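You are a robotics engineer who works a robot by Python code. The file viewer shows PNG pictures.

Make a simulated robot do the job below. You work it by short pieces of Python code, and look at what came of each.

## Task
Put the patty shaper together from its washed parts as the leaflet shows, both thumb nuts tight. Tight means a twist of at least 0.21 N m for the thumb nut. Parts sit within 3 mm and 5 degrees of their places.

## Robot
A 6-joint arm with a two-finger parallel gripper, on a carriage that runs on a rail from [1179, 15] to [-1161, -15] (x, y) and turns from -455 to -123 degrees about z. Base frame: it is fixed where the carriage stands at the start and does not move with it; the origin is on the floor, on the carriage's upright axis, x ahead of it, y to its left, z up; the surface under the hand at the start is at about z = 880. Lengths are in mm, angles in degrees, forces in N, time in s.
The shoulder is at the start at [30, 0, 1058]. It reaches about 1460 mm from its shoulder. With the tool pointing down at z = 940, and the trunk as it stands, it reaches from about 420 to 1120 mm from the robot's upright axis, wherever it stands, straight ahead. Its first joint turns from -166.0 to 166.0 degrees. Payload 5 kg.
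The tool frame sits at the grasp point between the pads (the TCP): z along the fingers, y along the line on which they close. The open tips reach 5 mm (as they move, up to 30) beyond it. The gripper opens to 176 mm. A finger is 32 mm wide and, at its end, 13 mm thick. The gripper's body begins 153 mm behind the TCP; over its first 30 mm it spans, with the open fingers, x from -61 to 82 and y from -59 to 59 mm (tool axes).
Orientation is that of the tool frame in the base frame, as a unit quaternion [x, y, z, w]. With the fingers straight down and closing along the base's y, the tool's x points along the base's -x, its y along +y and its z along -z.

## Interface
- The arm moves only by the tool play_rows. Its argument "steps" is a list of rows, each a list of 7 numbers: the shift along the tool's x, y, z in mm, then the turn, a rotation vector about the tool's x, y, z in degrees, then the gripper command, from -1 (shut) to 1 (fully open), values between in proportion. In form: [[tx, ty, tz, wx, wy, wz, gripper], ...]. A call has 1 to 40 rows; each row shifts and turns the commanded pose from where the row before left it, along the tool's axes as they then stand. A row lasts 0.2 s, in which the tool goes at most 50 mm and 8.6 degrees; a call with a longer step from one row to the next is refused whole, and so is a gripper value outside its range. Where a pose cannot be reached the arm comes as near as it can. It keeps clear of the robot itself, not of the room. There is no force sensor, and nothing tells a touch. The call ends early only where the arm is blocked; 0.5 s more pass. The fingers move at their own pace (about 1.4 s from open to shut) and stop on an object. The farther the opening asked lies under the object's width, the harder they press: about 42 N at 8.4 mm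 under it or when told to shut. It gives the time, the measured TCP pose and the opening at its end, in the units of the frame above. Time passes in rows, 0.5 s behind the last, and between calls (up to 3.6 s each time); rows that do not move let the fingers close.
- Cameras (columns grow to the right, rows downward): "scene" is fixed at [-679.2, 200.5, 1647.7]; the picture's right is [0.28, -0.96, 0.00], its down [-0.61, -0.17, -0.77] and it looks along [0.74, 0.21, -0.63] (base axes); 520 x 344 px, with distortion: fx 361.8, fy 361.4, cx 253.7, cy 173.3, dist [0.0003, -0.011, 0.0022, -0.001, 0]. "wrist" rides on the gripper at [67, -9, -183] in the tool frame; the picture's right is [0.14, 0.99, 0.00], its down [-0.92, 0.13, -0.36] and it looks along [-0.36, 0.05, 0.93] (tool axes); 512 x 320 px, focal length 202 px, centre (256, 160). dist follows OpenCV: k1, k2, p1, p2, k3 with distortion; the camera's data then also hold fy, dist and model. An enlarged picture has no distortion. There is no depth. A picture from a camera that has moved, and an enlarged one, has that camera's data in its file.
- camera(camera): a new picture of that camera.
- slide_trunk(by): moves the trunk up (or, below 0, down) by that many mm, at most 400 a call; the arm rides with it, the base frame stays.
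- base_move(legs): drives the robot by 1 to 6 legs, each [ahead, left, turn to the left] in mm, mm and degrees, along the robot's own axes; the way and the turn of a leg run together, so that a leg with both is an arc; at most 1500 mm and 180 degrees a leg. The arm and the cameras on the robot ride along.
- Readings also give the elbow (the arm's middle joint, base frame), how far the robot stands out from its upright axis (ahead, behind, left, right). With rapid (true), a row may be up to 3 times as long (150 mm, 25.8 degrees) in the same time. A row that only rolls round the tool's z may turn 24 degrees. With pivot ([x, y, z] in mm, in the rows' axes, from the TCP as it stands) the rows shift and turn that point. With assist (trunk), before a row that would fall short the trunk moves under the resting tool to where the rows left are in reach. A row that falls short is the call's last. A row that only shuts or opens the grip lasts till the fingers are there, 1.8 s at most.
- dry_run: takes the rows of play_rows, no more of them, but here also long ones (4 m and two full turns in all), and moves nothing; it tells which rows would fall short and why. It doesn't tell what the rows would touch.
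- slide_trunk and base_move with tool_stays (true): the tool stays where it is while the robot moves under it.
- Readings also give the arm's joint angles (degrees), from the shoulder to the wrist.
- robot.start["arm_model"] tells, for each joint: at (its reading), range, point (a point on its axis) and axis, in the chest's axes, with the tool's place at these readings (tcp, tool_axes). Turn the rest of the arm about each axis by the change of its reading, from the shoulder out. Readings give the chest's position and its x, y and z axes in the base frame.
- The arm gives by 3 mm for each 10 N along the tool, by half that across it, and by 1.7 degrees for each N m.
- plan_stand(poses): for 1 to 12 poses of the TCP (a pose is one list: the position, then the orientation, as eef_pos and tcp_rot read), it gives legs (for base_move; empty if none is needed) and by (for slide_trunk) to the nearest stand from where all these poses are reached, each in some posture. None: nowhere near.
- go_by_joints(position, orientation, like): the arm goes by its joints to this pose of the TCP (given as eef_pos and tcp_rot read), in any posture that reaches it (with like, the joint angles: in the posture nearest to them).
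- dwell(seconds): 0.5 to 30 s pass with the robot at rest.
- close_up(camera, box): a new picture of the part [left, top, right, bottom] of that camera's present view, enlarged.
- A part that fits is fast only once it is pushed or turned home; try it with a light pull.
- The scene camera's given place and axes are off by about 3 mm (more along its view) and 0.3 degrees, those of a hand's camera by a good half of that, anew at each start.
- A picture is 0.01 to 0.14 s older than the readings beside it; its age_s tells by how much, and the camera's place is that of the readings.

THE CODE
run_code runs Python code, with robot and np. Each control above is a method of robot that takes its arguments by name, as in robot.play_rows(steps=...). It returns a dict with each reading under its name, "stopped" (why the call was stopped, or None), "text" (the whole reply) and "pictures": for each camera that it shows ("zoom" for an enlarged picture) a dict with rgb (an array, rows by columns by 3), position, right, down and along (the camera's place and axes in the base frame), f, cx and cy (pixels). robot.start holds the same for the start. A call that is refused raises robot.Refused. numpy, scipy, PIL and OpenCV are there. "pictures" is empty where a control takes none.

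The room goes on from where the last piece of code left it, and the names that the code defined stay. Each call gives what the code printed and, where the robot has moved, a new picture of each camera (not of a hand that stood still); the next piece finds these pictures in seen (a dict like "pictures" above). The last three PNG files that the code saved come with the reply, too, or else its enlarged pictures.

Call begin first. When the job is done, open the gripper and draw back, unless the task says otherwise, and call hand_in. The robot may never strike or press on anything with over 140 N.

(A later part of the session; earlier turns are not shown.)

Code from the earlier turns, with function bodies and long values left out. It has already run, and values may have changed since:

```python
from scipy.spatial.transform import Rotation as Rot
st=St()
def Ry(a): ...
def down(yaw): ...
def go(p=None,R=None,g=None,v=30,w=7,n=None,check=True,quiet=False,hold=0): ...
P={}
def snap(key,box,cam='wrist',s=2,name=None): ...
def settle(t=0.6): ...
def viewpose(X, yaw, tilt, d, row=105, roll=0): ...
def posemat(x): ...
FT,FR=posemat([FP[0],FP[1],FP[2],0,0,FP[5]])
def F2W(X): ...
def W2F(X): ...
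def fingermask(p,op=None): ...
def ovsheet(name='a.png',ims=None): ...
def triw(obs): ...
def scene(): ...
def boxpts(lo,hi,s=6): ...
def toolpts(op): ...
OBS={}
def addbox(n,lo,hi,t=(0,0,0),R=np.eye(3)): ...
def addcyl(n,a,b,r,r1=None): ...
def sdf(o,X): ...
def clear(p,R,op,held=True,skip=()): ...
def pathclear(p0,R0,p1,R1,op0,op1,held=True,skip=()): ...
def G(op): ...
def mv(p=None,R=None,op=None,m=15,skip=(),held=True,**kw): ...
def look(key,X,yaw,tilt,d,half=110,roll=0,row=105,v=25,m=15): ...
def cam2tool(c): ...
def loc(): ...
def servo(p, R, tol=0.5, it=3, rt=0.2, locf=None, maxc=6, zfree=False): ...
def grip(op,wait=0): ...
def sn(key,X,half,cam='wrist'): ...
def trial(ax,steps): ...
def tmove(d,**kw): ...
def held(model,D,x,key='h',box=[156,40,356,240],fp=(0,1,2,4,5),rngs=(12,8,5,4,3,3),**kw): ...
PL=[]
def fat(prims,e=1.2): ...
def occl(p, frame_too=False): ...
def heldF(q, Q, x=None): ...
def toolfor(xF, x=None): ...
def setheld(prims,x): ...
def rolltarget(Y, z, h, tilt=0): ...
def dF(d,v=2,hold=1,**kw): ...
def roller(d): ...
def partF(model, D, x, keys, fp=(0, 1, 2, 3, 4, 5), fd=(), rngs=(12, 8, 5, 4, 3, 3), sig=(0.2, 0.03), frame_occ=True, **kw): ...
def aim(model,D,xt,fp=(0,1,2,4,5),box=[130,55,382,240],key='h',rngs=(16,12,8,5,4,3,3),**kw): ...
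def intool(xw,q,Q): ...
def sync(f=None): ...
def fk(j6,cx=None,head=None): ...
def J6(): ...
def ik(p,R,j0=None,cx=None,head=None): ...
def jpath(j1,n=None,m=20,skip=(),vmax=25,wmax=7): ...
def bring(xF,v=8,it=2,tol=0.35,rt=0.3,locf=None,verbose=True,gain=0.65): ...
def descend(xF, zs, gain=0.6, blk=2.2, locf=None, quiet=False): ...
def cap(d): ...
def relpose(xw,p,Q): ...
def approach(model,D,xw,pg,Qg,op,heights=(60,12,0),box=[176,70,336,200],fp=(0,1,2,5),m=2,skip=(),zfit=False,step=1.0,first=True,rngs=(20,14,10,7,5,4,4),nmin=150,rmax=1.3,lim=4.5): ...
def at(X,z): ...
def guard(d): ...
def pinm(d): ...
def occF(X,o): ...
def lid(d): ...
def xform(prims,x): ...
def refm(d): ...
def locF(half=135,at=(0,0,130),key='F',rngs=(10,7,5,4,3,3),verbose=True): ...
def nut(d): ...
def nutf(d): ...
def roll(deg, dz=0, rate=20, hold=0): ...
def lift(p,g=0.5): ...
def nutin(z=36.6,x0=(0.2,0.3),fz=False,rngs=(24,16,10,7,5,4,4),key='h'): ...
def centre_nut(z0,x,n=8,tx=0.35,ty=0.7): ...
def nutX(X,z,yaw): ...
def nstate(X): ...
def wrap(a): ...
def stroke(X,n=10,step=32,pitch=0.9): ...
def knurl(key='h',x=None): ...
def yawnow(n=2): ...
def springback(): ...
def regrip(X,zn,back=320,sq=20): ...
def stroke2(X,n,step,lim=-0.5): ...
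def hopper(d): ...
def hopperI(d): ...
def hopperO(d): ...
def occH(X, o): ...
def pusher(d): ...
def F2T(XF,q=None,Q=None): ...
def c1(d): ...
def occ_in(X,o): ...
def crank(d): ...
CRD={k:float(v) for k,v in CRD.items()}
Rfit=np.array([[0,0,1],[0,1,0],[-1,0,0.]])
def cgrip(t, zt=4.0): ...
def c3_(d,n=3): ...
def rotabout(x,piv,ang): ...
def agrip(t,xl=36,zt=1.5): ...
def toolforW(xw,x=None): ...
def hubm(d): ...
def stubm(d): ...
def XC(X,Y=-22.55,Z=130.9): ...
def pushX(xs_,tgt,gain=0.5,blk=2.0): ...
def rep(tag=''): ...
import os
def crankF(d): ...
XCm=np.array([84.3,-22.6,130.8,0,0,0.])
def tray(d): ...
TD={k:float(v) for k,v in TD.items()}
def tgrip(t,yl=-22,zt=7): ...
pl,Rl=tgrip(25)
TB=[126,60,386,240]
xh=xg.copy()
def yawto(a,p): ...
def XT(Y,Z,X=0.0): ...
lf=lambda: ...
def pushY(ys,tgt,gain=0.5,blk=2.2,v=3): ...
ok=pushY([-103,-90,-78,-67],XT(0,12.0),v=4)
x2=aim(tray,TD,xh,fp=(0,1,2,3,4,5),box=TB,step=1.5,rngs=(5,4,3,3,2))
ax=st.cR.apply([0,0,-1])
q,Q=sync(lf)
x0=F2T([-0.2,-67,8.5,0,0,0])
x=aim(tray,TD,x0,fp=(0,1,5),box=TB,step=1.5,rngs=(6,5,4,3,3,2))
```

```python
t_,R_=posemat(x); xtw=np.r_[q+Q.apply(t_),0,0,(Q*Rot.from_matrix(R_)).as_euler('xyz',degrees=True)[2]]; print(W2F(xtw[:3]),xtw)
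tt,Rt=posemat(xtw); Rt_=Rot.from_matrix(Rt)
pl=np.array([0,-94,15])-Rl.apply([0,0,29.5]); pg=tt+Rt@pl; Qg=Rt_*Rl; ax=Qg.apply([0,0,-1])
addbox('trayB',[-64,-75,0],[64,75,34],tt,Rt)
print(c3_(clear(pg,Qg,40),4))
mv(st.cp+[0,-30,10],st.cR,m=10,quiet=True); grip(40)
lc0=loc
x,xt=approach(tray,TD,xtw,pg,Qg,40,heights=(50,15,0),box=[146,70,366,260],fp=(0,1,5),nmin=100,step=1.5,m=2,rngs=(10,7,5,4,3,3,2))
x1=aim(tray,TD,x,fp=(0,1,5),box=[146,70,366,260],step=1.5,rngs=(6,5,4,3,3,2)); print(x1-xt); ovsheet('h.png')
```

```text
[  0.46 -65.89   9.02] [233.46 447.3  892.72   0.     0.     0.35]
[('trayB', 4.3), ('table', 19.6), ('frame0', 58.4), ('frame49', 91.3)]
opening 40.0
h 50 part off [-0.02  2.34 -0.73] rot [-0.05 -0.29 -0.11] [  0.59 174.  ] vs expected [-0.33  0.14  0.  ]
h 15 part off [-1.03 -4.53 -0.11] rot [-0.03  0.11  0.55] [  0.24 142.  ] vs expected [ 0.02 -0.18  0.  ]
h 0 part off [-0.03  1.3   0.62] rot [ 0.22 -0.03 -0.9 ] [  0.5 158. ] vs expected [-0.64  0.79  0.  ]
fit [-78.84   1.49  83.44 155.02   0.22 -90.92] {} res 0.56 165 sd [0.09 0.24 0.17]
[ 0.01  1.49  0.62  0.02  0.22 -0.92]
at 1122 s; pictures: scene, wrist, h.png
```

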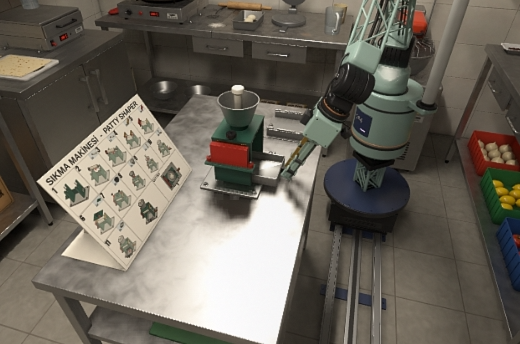

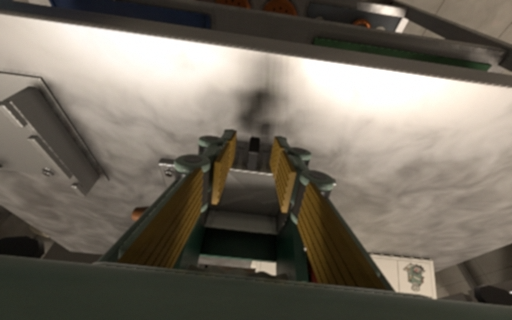

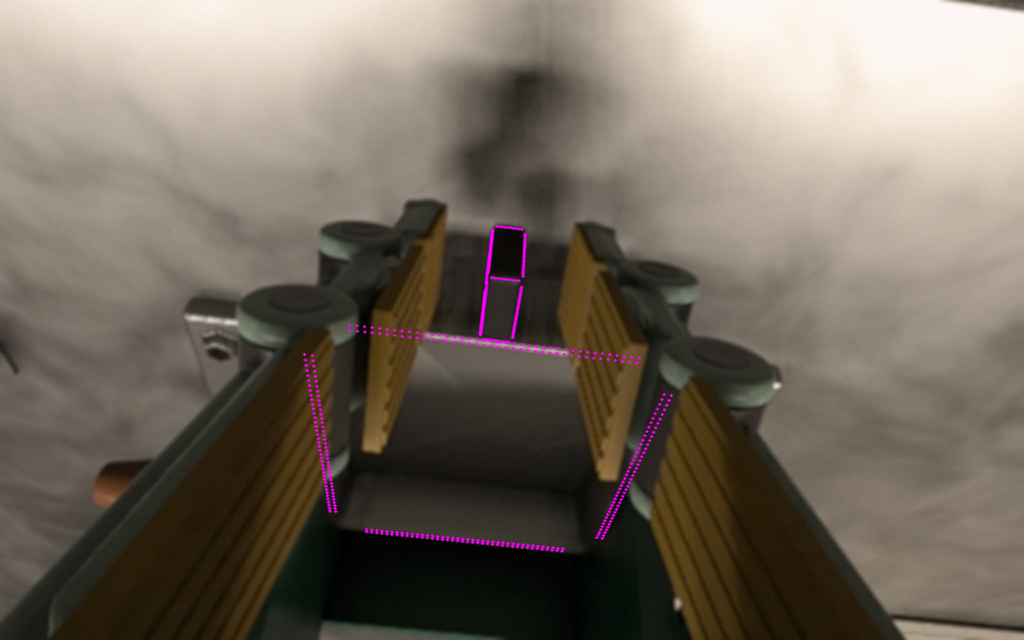

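```python
q,Q=sync(); Qf=Rot.from_matrix(FR)*Rl; print('rot err',np.degrees((Q*Qf.inv()).as_rotvec()), 'tab X',W2F(q+Q.apply([0,0.33,20])))
q2,Q2=lf(); print('by frame',np.degrees((Q2*Qf.inv()).as_rotvec()),W2F(q2+Q2.apply([0,0.33,20])),st.res); ovsheet('h2.png')
```

```text
rot err [-0.03  0.36 -0.68] tab X [  -0.26 -163.6    33.54]
by frame [-0.06  0.38 -0.68] [  -0.13 -163.7    32.79] (0.4706726819077146, 215)
at 1122 s; pictures: h2.png
```

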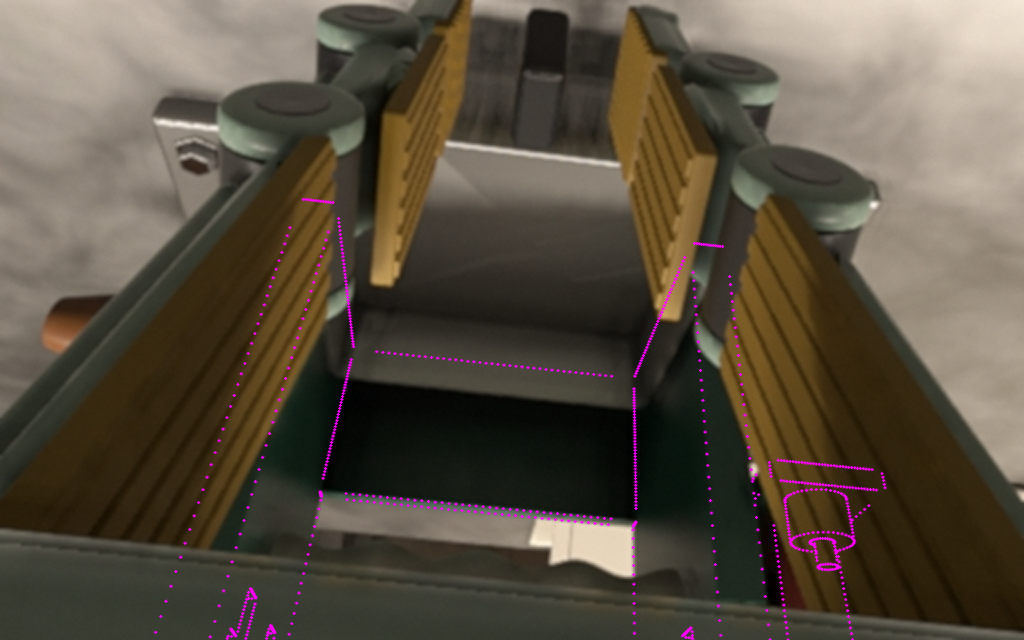

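```python
del OBS['trayB']
go(st.cp+[0.1,0,0],Qf,v=2,w=2,hold=2,quiet=True,check=False)
q,Q=sync(lf); print(np.degrees((Q*Qf.inv()).as_rotvec()),W2F(q+Q.apply([0,0.33,20])))
xh=intool(xtw,q,Q); xh[1]=0.33; xh[3:]=[155,0,-90]
grip(18); grip(12); grip(0,wait=2); setheld(tray(TD),xh)
def rep(tag=''):
    q,Q=loc(); t,R=heldF(q,Q); print(tag,'cmd',heldF(st.cp,st.cR)[0],'part',t,np.degrees(R.as_rotvec())); return t
t=rep('start'); snap('te',[196,120,316,265],s=2,name='te.png')
for d in (12,12,10,6):
    dF([-0.3*t[0],d,0],v=3,hold=2); t=rep()
snap('tf',[196,120,316,265],s=2,name='tf.png')
```

```text
[ 0.05 -0.22 -0.31] [  -0.67 -163.14   31.71]
opening 17.7
opening 12.7
opening 12.2
start cmd [ -0.05 -65.89   9.02] part [ -0.77 -66.2    8.82] [ 0.03 -0.12  0.12]
 cmd [  0.18 -53.89   9.02] part [  0.06 -54.34   9.25] [-0.12 -0.13  0.12]
 cmd [  0.16 -41.89   9.02] part [ -0.76 -41.13   8.58] [-0.21 -0.13  0.11]
 cmd [  0.39 -31.89   9.02] part [  0.01 -31.44   8.35] [-0.25 -0.17  0.18]
 cmd [  0.39 -25.89   9.02] part [ -0.7  -25.89   9.21] [-0.25 -0.14  0.2 ]
at 1130 s; pictures: scene, wrist, te.png, tf.png
```

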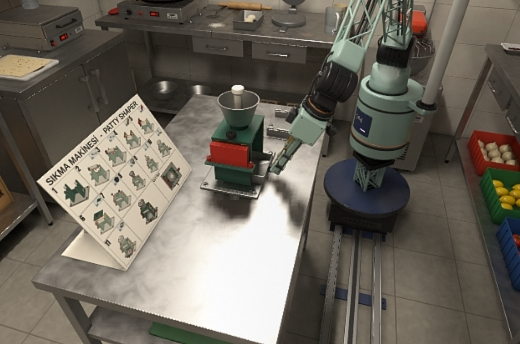

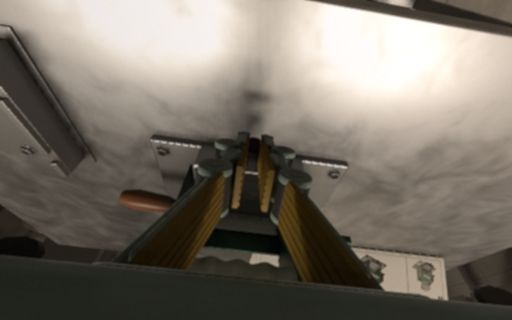

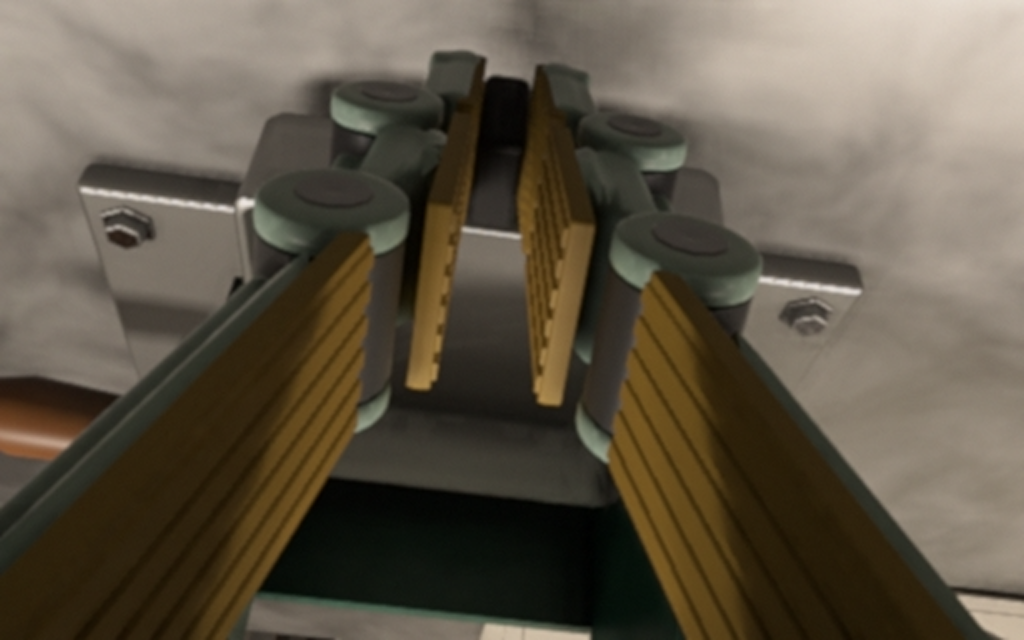

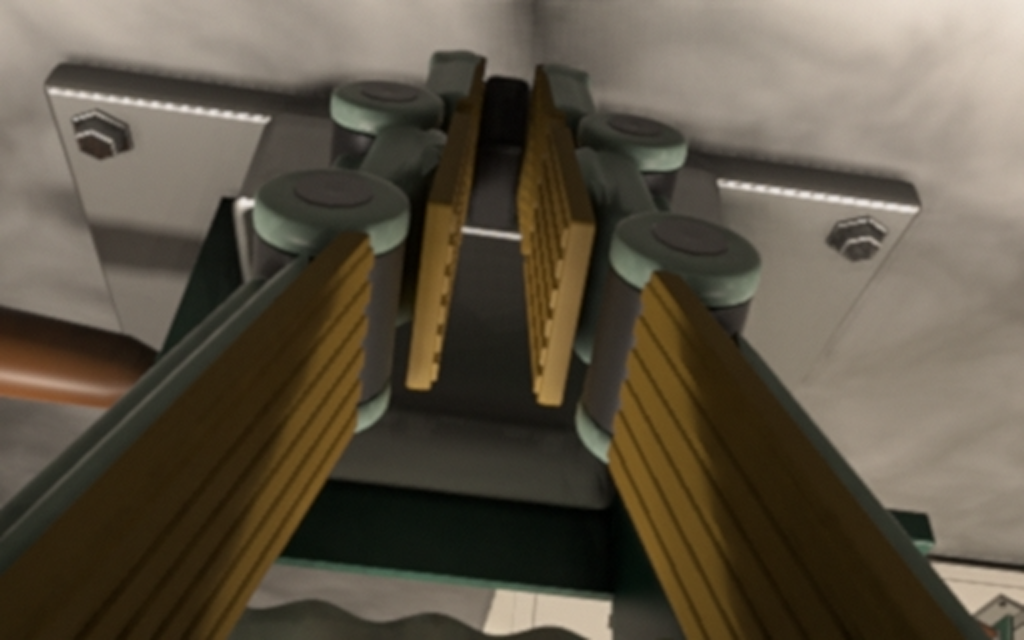

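```python
import cv2
def shift(k0,k1,roi=(40,60,260,170)):
    a=cv2.cvtColor(P[k0]['rgb'],cv2.COLOR_RGB2GRAY).astype(np.float32); b=cv2.cvtColor(P[k1]['rgb'],cv2.COLOR_RGB2GRAY).astype(np.float32)
    T=a[100:175,65:140]; r=cv2.matchTemplate(b[30:240,10:200],T,cv2.TM_CCOEFF_NORMED); _,mx,_,lc=cv2.minMaxLoc(r); return lc[0]+10-65,lc[1]+30-100,round(mx,2)
for i in range(4):
    dF([0,2,0],v=2,hold=2); t=rep(); snap('tg',[196,120,316,265],s=2,name='tg.png'); print('   bolt shift px',shift('tf','tg'))
```

```text
cmd [  0.39 -23.89   9.02] part [ -0.9  -23.99   8.93] [-0.31 -0.17  0.12]
   bolt shift px (-3, -3, 0.99)
 cmd [  0.39 -21.89   9.02] part [ -0.74 -23.84   9.02] [-0.26 -0.19  0.04]
   bolt shift px (-3, -2, 0.99)
 cmd [  0.39 -19.89   9.02] part [ -1.1  -23.78   8.97] [-0.31 -0.06  0.  ]
   bolt shift px (-3, -2, 0.98)
 cmd [  0.39 -17.89   9.02] part [ -1.12 -23.76   9.17] [-0.29 -0.11  0.04]
   bolt shift px (-4, -3, 0.99)
at 1133 s; pictures: scene, wrist, tg.png
```

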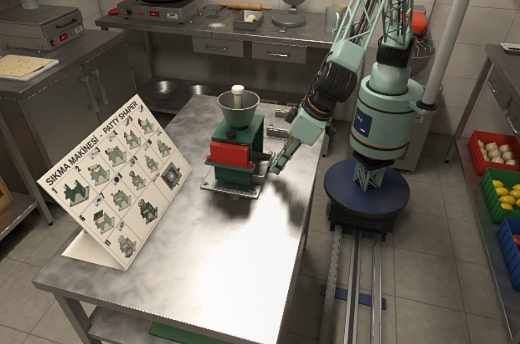

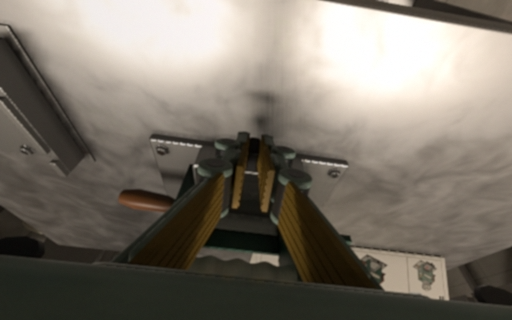

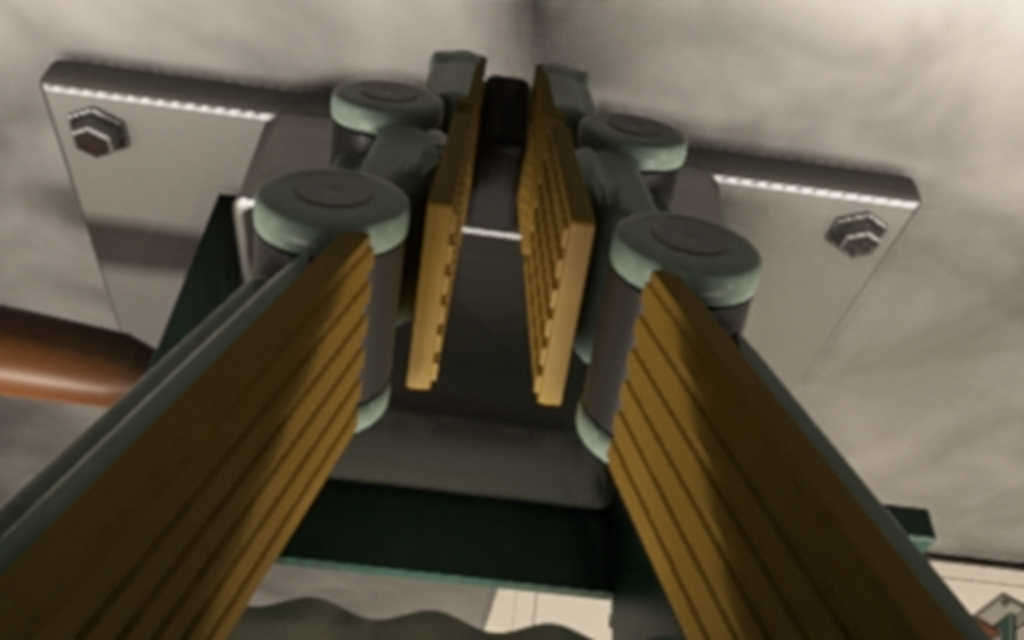

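```python
dF([0,-5.2,0],v=2,hold=2); t=rep('relaxed')
grip(18); grip(50,wait=1); st.hp=None; st.held=None
ax=st.cR.apply([0,0,-1]); go(st.cp+ax*20+[0,-5,0],v=5,quiet=True); go(st.cp+ax*50+[0,-35,0],v=10,quiet=True)
grip(170,wait=1); settle()
q,Q=sync(lambda:locF(at=(0,-50,60),half=160,key='tv1'))
x=partF(tray,TD,np.array([-0.5,-23.8,8.5,0,0,0.]),['tv1'],fp=(0,1,5),step=1.5,rngs=(6,5,4,3,3,2)); ovsheet('h.png')
```

```text
relaxed cmd [  0.39 -23.09   9.02] part [ -1.11 -23.72   9.09] [-0.26 -0.09  0.05]
opening 18.0
opening 49.9
opening 169.6
 locF dv [-0.2  -0.88  0.92  0.05  0.04 -0.  ] sd [0.2  0.2  0.15] res [  0.57 547.  ]
fit [ -0.9  -23.94   8.5    0.     0.     0.14] {} res 0.73 318 sd [0.28 0.35 0.13]
at 1142 s; pictures: scene, wrist, h.png
```

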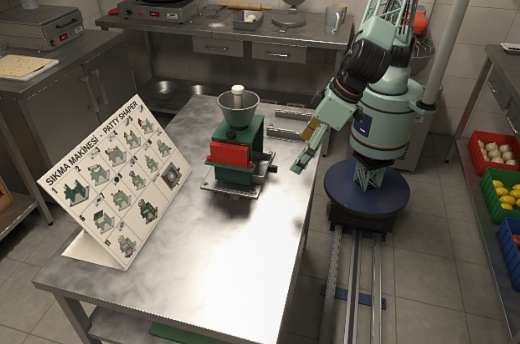

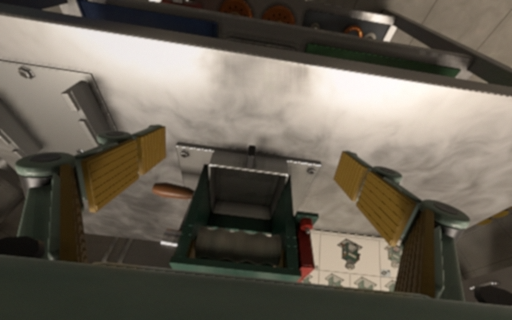

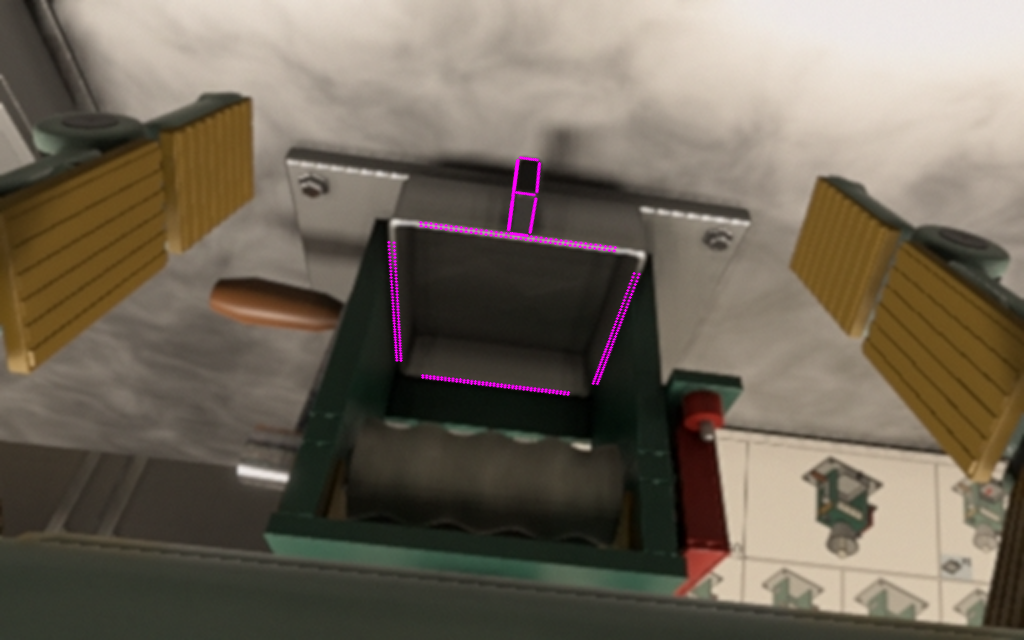

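```python
XTm=np.array([-0.9,-23.9,8.5,0,0,0.14]); PL.append((tray(TD),list(XTm))); addbox('trayP',[-65,-128,8],[64,52,43],FT,FR)
grip(100)
mv(st.cp+[30,-20,90],st.cR,m=15,quiet=True)
p,Q=viewpose(F2W([92,-22,125]),92,42,320); print(p,ik(p,Q)[0],c3_(clear(p,Q,100)))
look('cv1',F2W([92,-22,125]),92,42,320,half=50)
q,Q=sync(lambda:locF(at=(60,-30,110),half=140,key='cv2'))
x=partF(crankF,CRD,XCm,['cv0','cv2'],fp=(0,1,2,3,4),step=1.0); ovsheet('h.png')
```

```text
opening 100.0
[ 322.27  426.86 1131.77] [-38.2  26.1 100.1 -52.5  54.5 107.1] [('hopperP', 10.1), ('pusherP', 47.4), ('lidP', 50.9)]
too close [('hopperP', 10.1), ('pusherP', 47.4), ('lidP', 50.9)]
Traceback (most recent call last):
  File "code183", line 5, in <module>
    look('cv1',F2W([92,-22,125]),92,42,320,half=50)
    ~~~~^^^^^^^^^^^^^^^^^^^^^^^^^^^^^^^^^^^^^^^^^^^
RuntimeError: clearance
at 1144 s; pictures: scene, wrist
```

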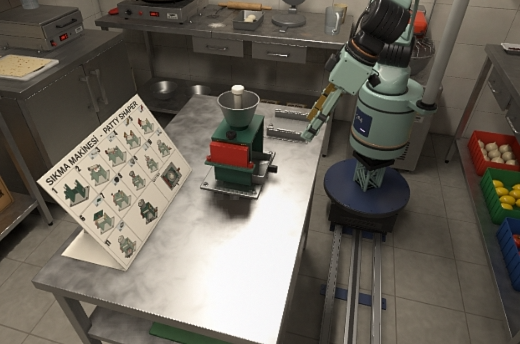

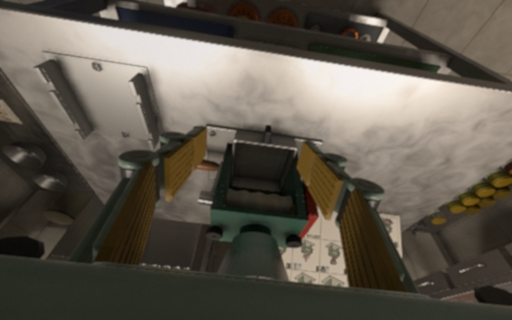

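```python
p,Q=viewpose(F2W([92,-22,125]),92,48,330,row=135); print(p,ik(p,Q)[0],c3_(clear(p,Q,100)))
look('cv1',F2W([92,-22,125]),92,48,330,half=50,row=135)
q,Q=sync(lambda:locF(at=(60,-30,110),half=140,key='cv2'))
x=partF(crankF,CRD,XCm,['cv0','cv2'],fp=(0,1,2,3,4),step=1.0); ovsheet('h.png')
```

```text
[ 330.47  381.97 1090.51] [-43.5  27.9 106.6 -62.1  56.  122. ] [('lidP', 52.2), ('frame109', 61.1), ('hopperP', 66.4)]
t 1146.3 p [ 332.4  379.3 1091.3] err [ 1.93 -2.67  0.79] rerr [0.2, 0.03, 0.14] open 100.0 J [-43.6, 27.8, 0.0, 106.9, -62.3, 56.1, 122.3] stop None
 locF dv [-0.16  0.25 -0.14 -0.06  0.01 -0.02] sd [0.15 0.27 0.17] res [  0.63 426.  ]
fit [ 84.3 -22.6 130.8   0.    0.    0. ] {} res nan 0 sd [31.62 31.62 31.62 31.62 31.62]
at 1146 s; pictures: scene, wrist, cv1.png, h.png
```

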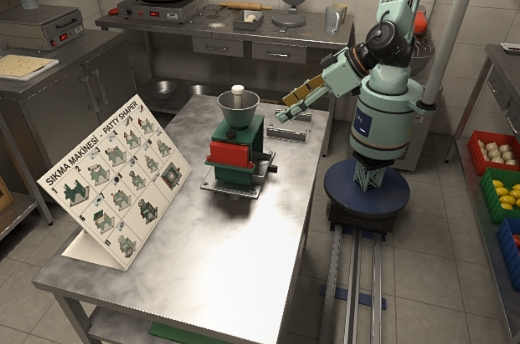

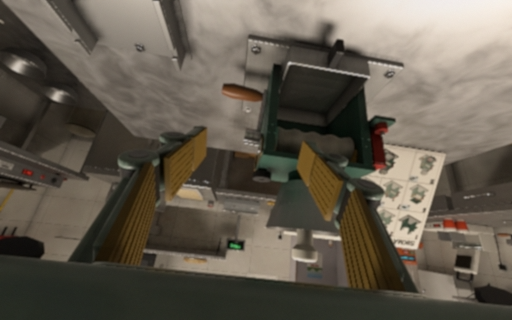

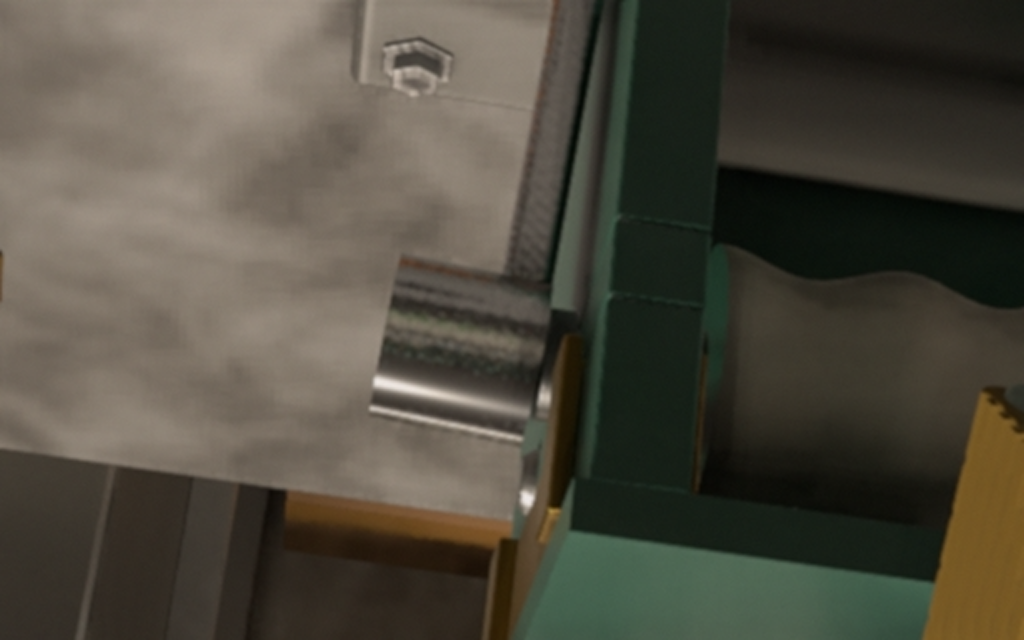

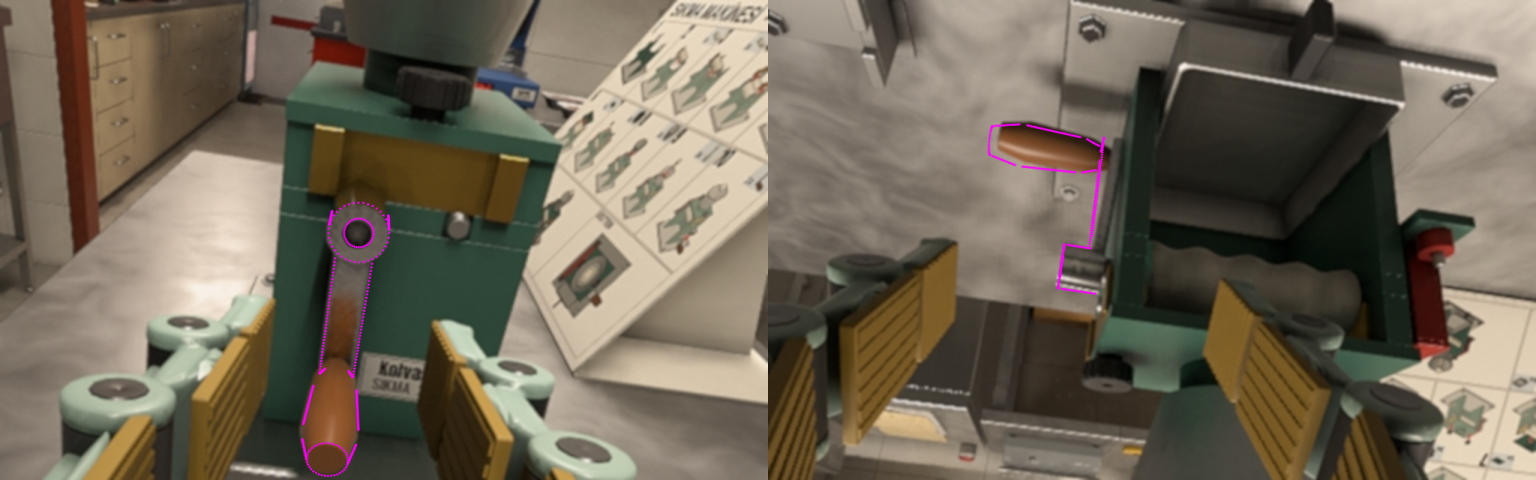

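```python
idx=[i for i,p_ in enumerate(PL) if abs(p_[1][0]-84.3)<0.01]; ce=PL.pop(idx[0])
x=partF(crankF,CRD,np.array([84,-22.6,130.8,0,1.5,0]),['cv0','cv2'],fp=(0,1,2,3,4,5),step=1.0); ovsheet('h.png'); XCm=x[0]
PL.append((crankF(CRD),list(XCm)))
snap('cz',[216,70,296,160],s=2,name='cz.png')
```

```text
fit [ 84.09 -23.36 131.68  -0.03   3.85   0.47] {} res 0.6 674 sd [0.22 0.21 0.2  0.08 0.12 0.14]
at 1146 s; pictures: h.png, cz.png
```

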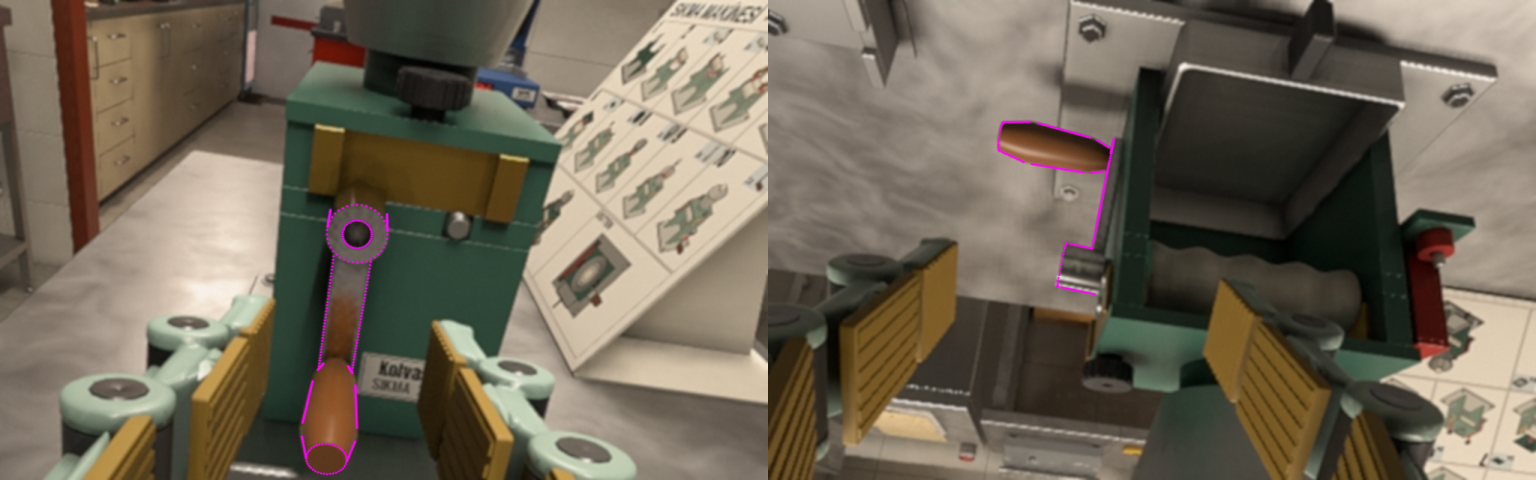

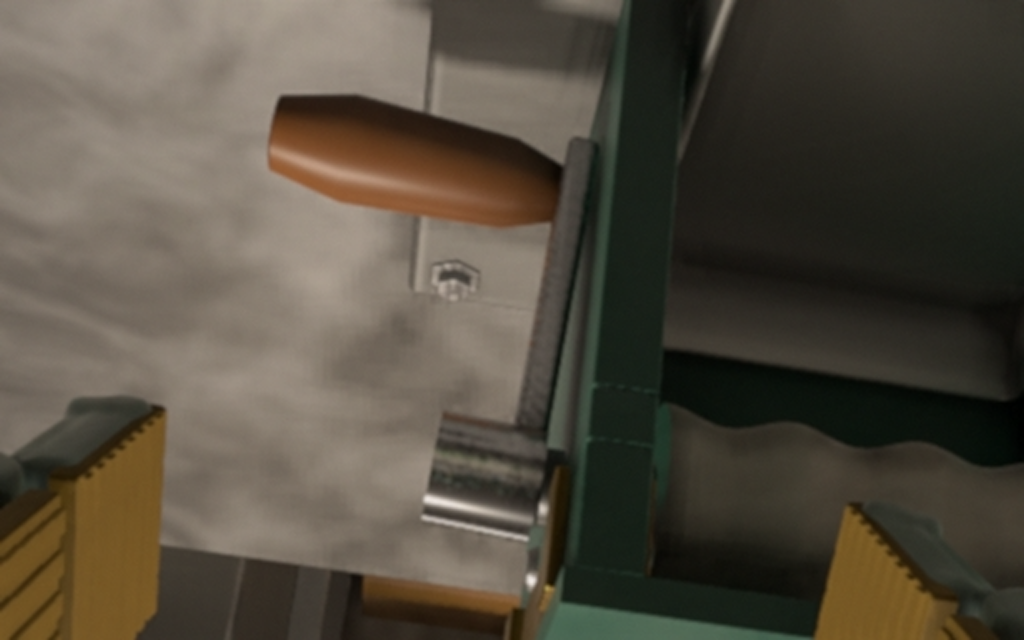

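```python
snap('lz1',[150,135,196,195],cam='scene',s=2,name='lz1.png')
snap('lz2',[110,165,190,262],cam='scene',s=2,name='lz2.png')
print([ (k,P[k]['rgb'].shape) for k in P if k.lower().startswith(('l','st'))])
print(sorted(os.listdir('/workdir/runs/start0/pics'))[:60])
```

```text
[('l0', (640, 1024, 3)), ('l1', (640, 1024, 3)), ('l2', (640, 1024, 3)), ('lz1', (694, 1040, 3)), ('lz2', (694, 1040, 3))]
['000_scene.json', '000_scene.png', '000_wrist.json', '000_wrist.png', '001_scene.json', '001_scene.png', '001_wrist.json', '001_wrist.png', '002_zoom.json', '002_zoom.png', '003_zoom.json', '003_zoom.png', '004_zoom.json', '004_zoom.png', '005_zoom.json', '005_zoom.png', '006_zoom.json', '006_zoom.png', '007_zoom.json', '007_zoom.png', '009_scene.json', '009_scene.png', '009_wrist.json', '009_wrist.png', '011_scene.json', '011_scene.png', '011_wrist.json', '011_wrist.png', '014_scene.json', '014_scene.png', '014_wrist.json', '014_wrist.png', '020_scene.json', '020_scene.png', '020_wrist.json', '020_wrist.png', '021_zoom.json', '021_zoom.png', '022_zoom.json', '022_zoom.png', '023_zoom.json', '023_zoom.png', '024_zoom.json', '024_zoom.png', '025_zoom.json', '025_zoom.png', '026_zoom.json', '026_zoom.png', '027_zoom.json', '027_zoom.png', '028_zoom.json', '028_zoom.png', '031_wrist.json', '031_wrist.png', '032_zoom.json', '032_zoom.png', '033_scene.json', '033_scene.png', '033_wrist.json', '033_wrist.png']
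at 1146 s; pictures: lz1.png, lz2.png
```

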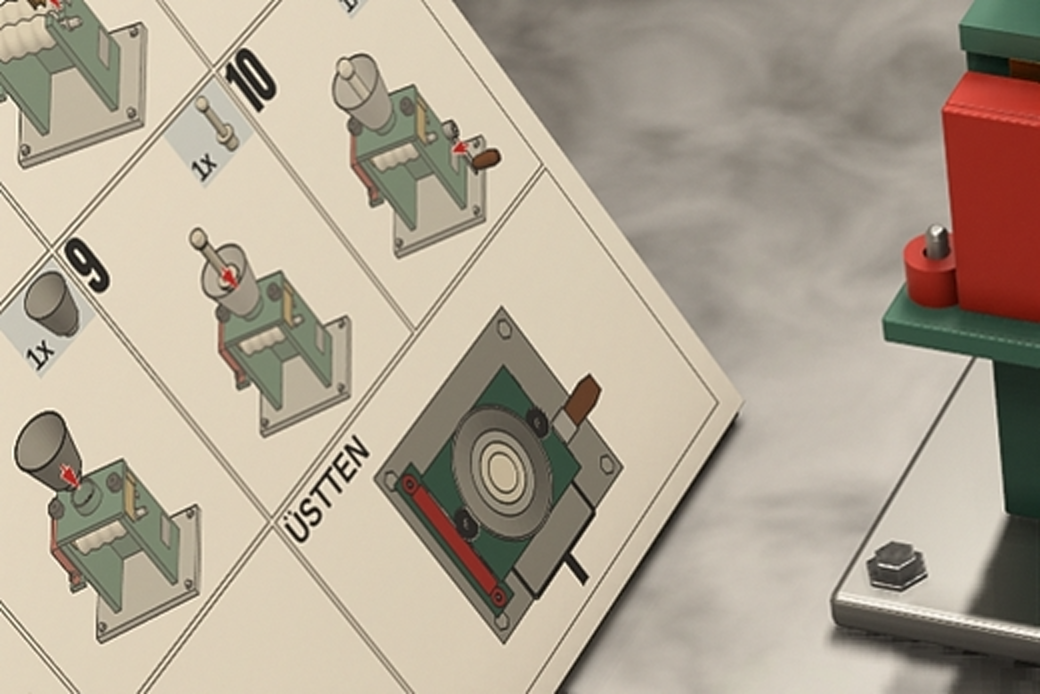

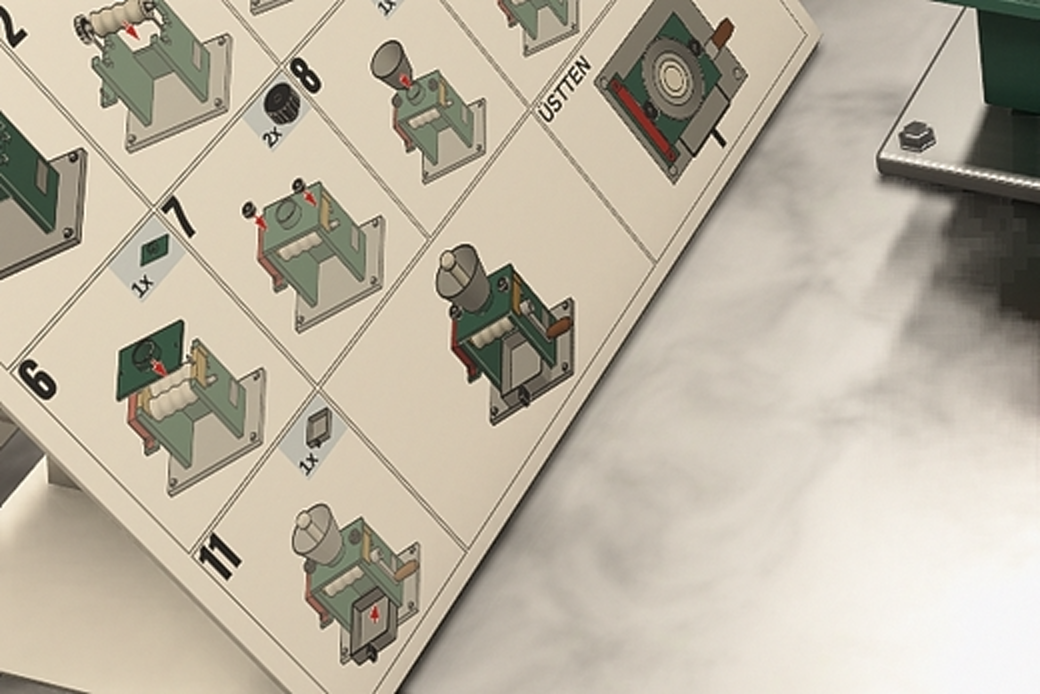

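```python
mv(st.cp+[40,0,50],st.cR,m=15,quiet=True)
mv([470,500,1130],down(110)*Ry(-5),op=8,m=20,v=18,w=6,quiet=True)
mv([500,540,1090],down(180)*Ry(-30),m=20,v=18,w=6,quiet=True)
Rp=Rot.from_matrix(FR@Rfit)*down(0)*Ry(-12)
def ppose(X,Z=132.5,Y=-22.8):  # upper edge of the fingertips at this frame point
    return F2W([X,Y,Z])-Rp.apply([16,0.33,28.0]),Rp
p,Q=ppose(185,Z=140); mv(p,Q,m=15,v=15,w=5,hold=2)
lf=lambda:locF(at=(80,-10,120),half=120,verbose=False)
sync(lf); p,Q=ppose(130); mv(p,Q,m=8,v=8,hold=2)
def edge(q,Q): return W2F(q+Q.apply([16,0.33,28.0]))
q,Q=sync(lf); print(edge(q,Q),st.res); ovsheet('h.png')
```

```text
t 1160.6 p [ 448.   494.3 1013.6] err [-0.14  1.39 -0.27] rerr [0.02, -0.18, -0.19] open 8.1 J [8.4, 37.6, 0.0, 135.4, 118.1, 74.5, 6.3] stop None
t 1162.4 p [ 394.2  491.8 1006.5] err [ 1.06 -0.38  0.13] rerr [0.01, -0.18, -0.03] open 8.1 J [3.5, 39.0, 0.0, 132.0, 122.5, 72.9, 7.7] stop None
[130.78 -23.34 132.56] (0.28919810608962593, 225)
at 1162 s; pictures: scene, wrist, h.png
```

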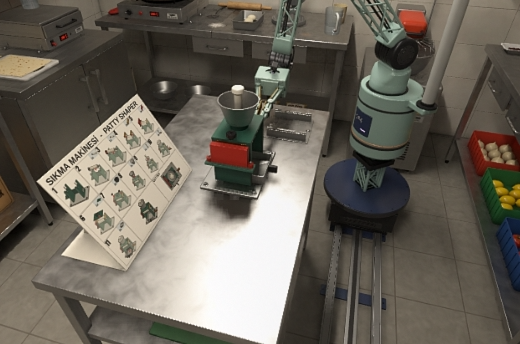

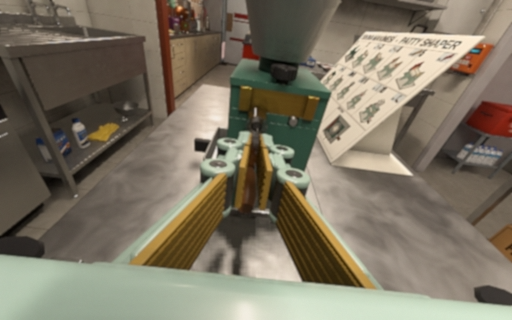

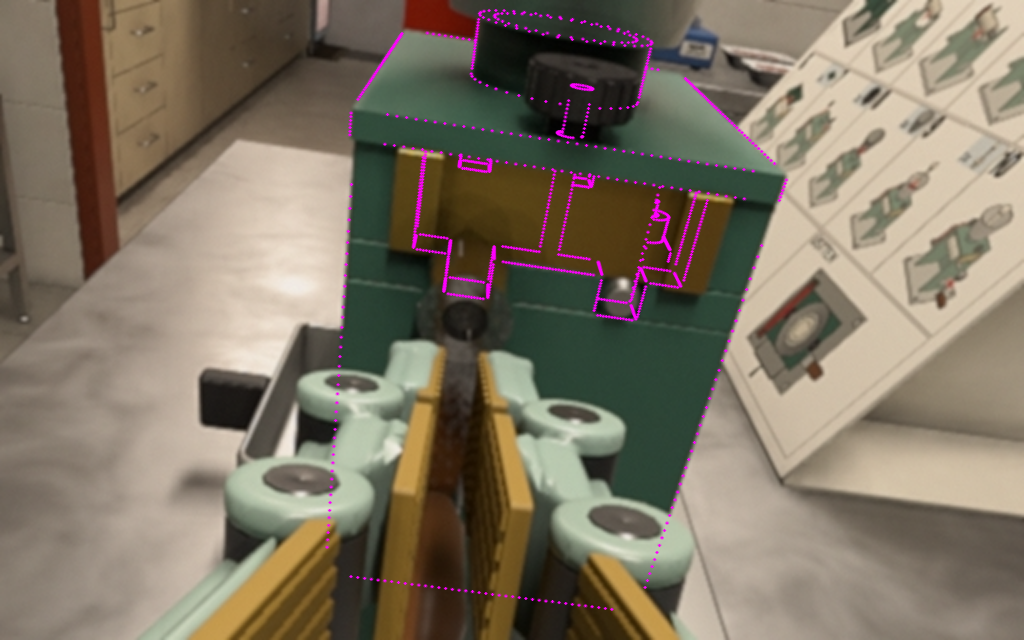

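```python
e=edge(q,Q); dF([113-e[0],-22.8-e[1],132.5-e[2]],v=4,hold=2); q,Q=sync(lf); e=edge(q,Q); print(e)
HBX=[216,110,296,210]; snap('pa',HBX,s=2,name='pa.png')
ks=[]
for i in range(9):
    k=0.5 if i<2 else 0
    dF([-2,k*(-22.8-e[1]),k*(132.5-e[2])],v=2,hold=1); q,Q=lf(); e=edge(q,Q); ec=edge(st.cp,st.cR); print('cmd',ec,'edge',e,'lag',round(e[0]-ec[0],1))
    if e[0]-ec[0]>9.5: break
settle(1.0); snap('pb',HBX,s=2,name='pb.png')
```

```text
[112.73 -23.13 132.  ]
cmd [110.73 -22.96 132.25] edge [111.43 -22.28 132.18] lag 0.7
cmd [108.73 -23.22 132.41] edge [108.52 -23.25 133.18] lag -0.2
cmd [106.73 -23.22 132.41] edge [108.12 -22.46 133.14] lag 1.4
cmd [104.73 -23.22 132.41] edge [107.78 -22.36 133.46] lag 3.1
cmd [102.73 -23.22 132.41] edge [107.53 -22.32 133.74] lag 4.8
cmd [100.73 -23.22 132.41] edge [107.4  -22.31 134.06] lag 6.7
cmd [ 98.73 -23.22 132.41] edge [107.37 -22.36 134.03] lag 8.6
cmd [ 96.73 -23.22 132.41] edge [107.27 -22.29 134.03] lag 10.5
at 1169 s; pictures: scene, wrist, pa.png, pb.png
```

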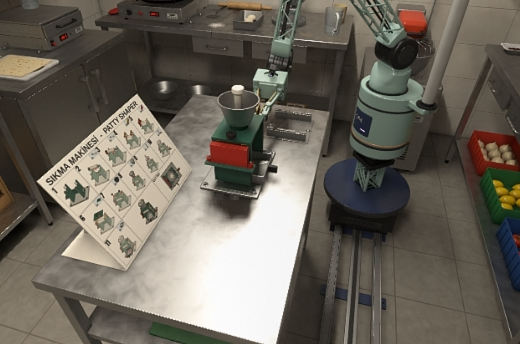

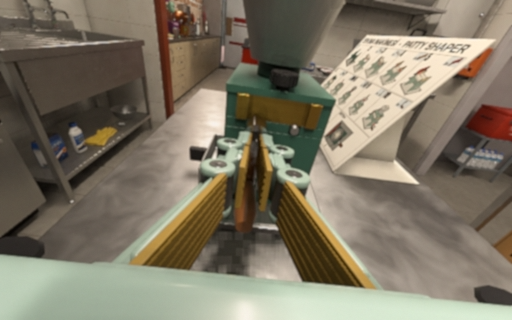

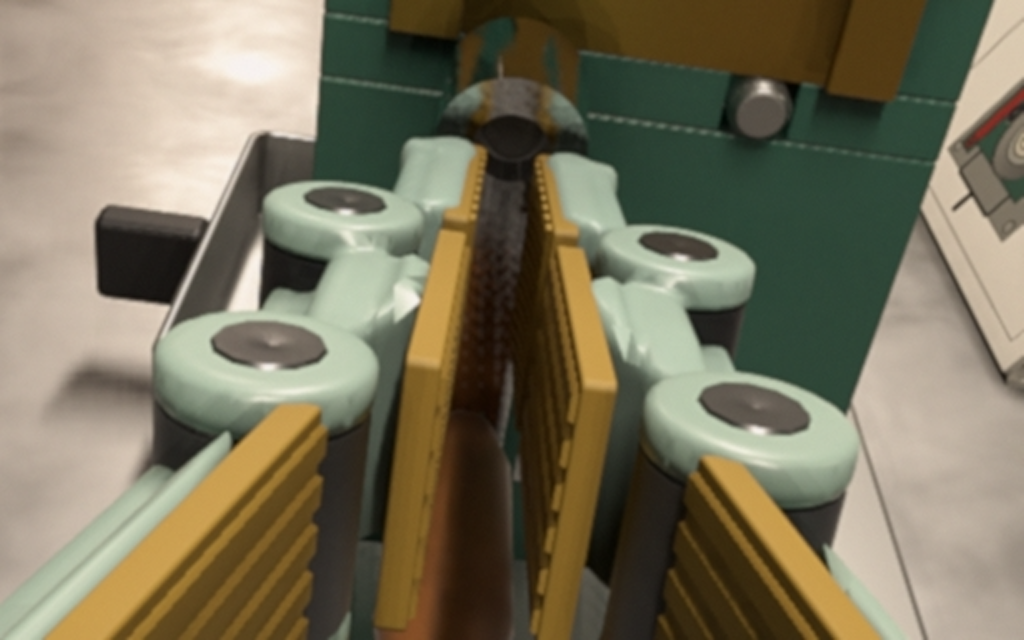

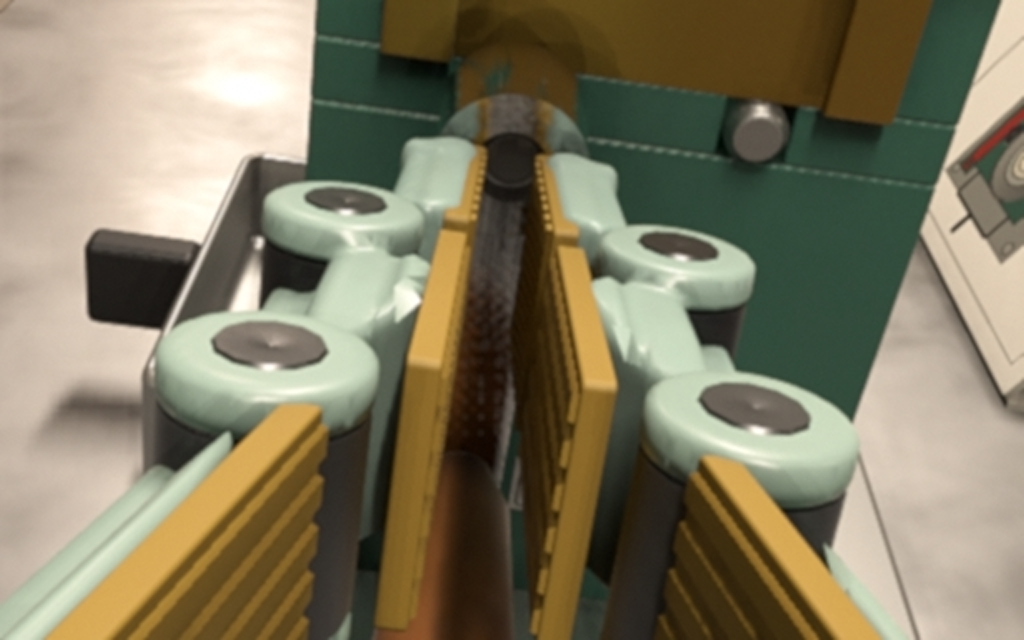

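```python
dF([9,0,0],v=2,hold=1); dF([3,0,0],v=0.5,hold=1); dF([4,0,0],v=1,hold=3)
q,Q=sync(lf); print(edge(q,Q)); snap('pc',HBX,s=2,name='pc.png')
dF([75,0,-15],v=10,hold=1); grip(60,wait=1); settle()
q,Q=sync(lambda:locF(at=(80,-10,110),half=130,key='cv3',verbose=False))
PL.pop()
x=partF(crankF,CRD,XCm,['cv3'],fp=(1,2,3,4),step=1.0); ovsheet('h.png')
x_=partF(crankF,CRD,XCm,['cv0'],fp=(1,2,3,4),step=1.0)
PL.append((crankF(CRD),list(XCm)))
```

```text
[111.5  -21.88 132.59]
opening 60.0
fit [ 84.09 -22.85 131.6   -0.38   0.6    0.47] {} res 0.87 365 sd [0.23 0.28 0.09 0.37]
fit [ 84.09 -23.38 131.78  -0.15   4.08   0.47] {} res 0.98 360 sd [0.22 0.26 0.08 0.3 ]
at 1178 s; pictures: scene, wrist, pc.png, h.png
```

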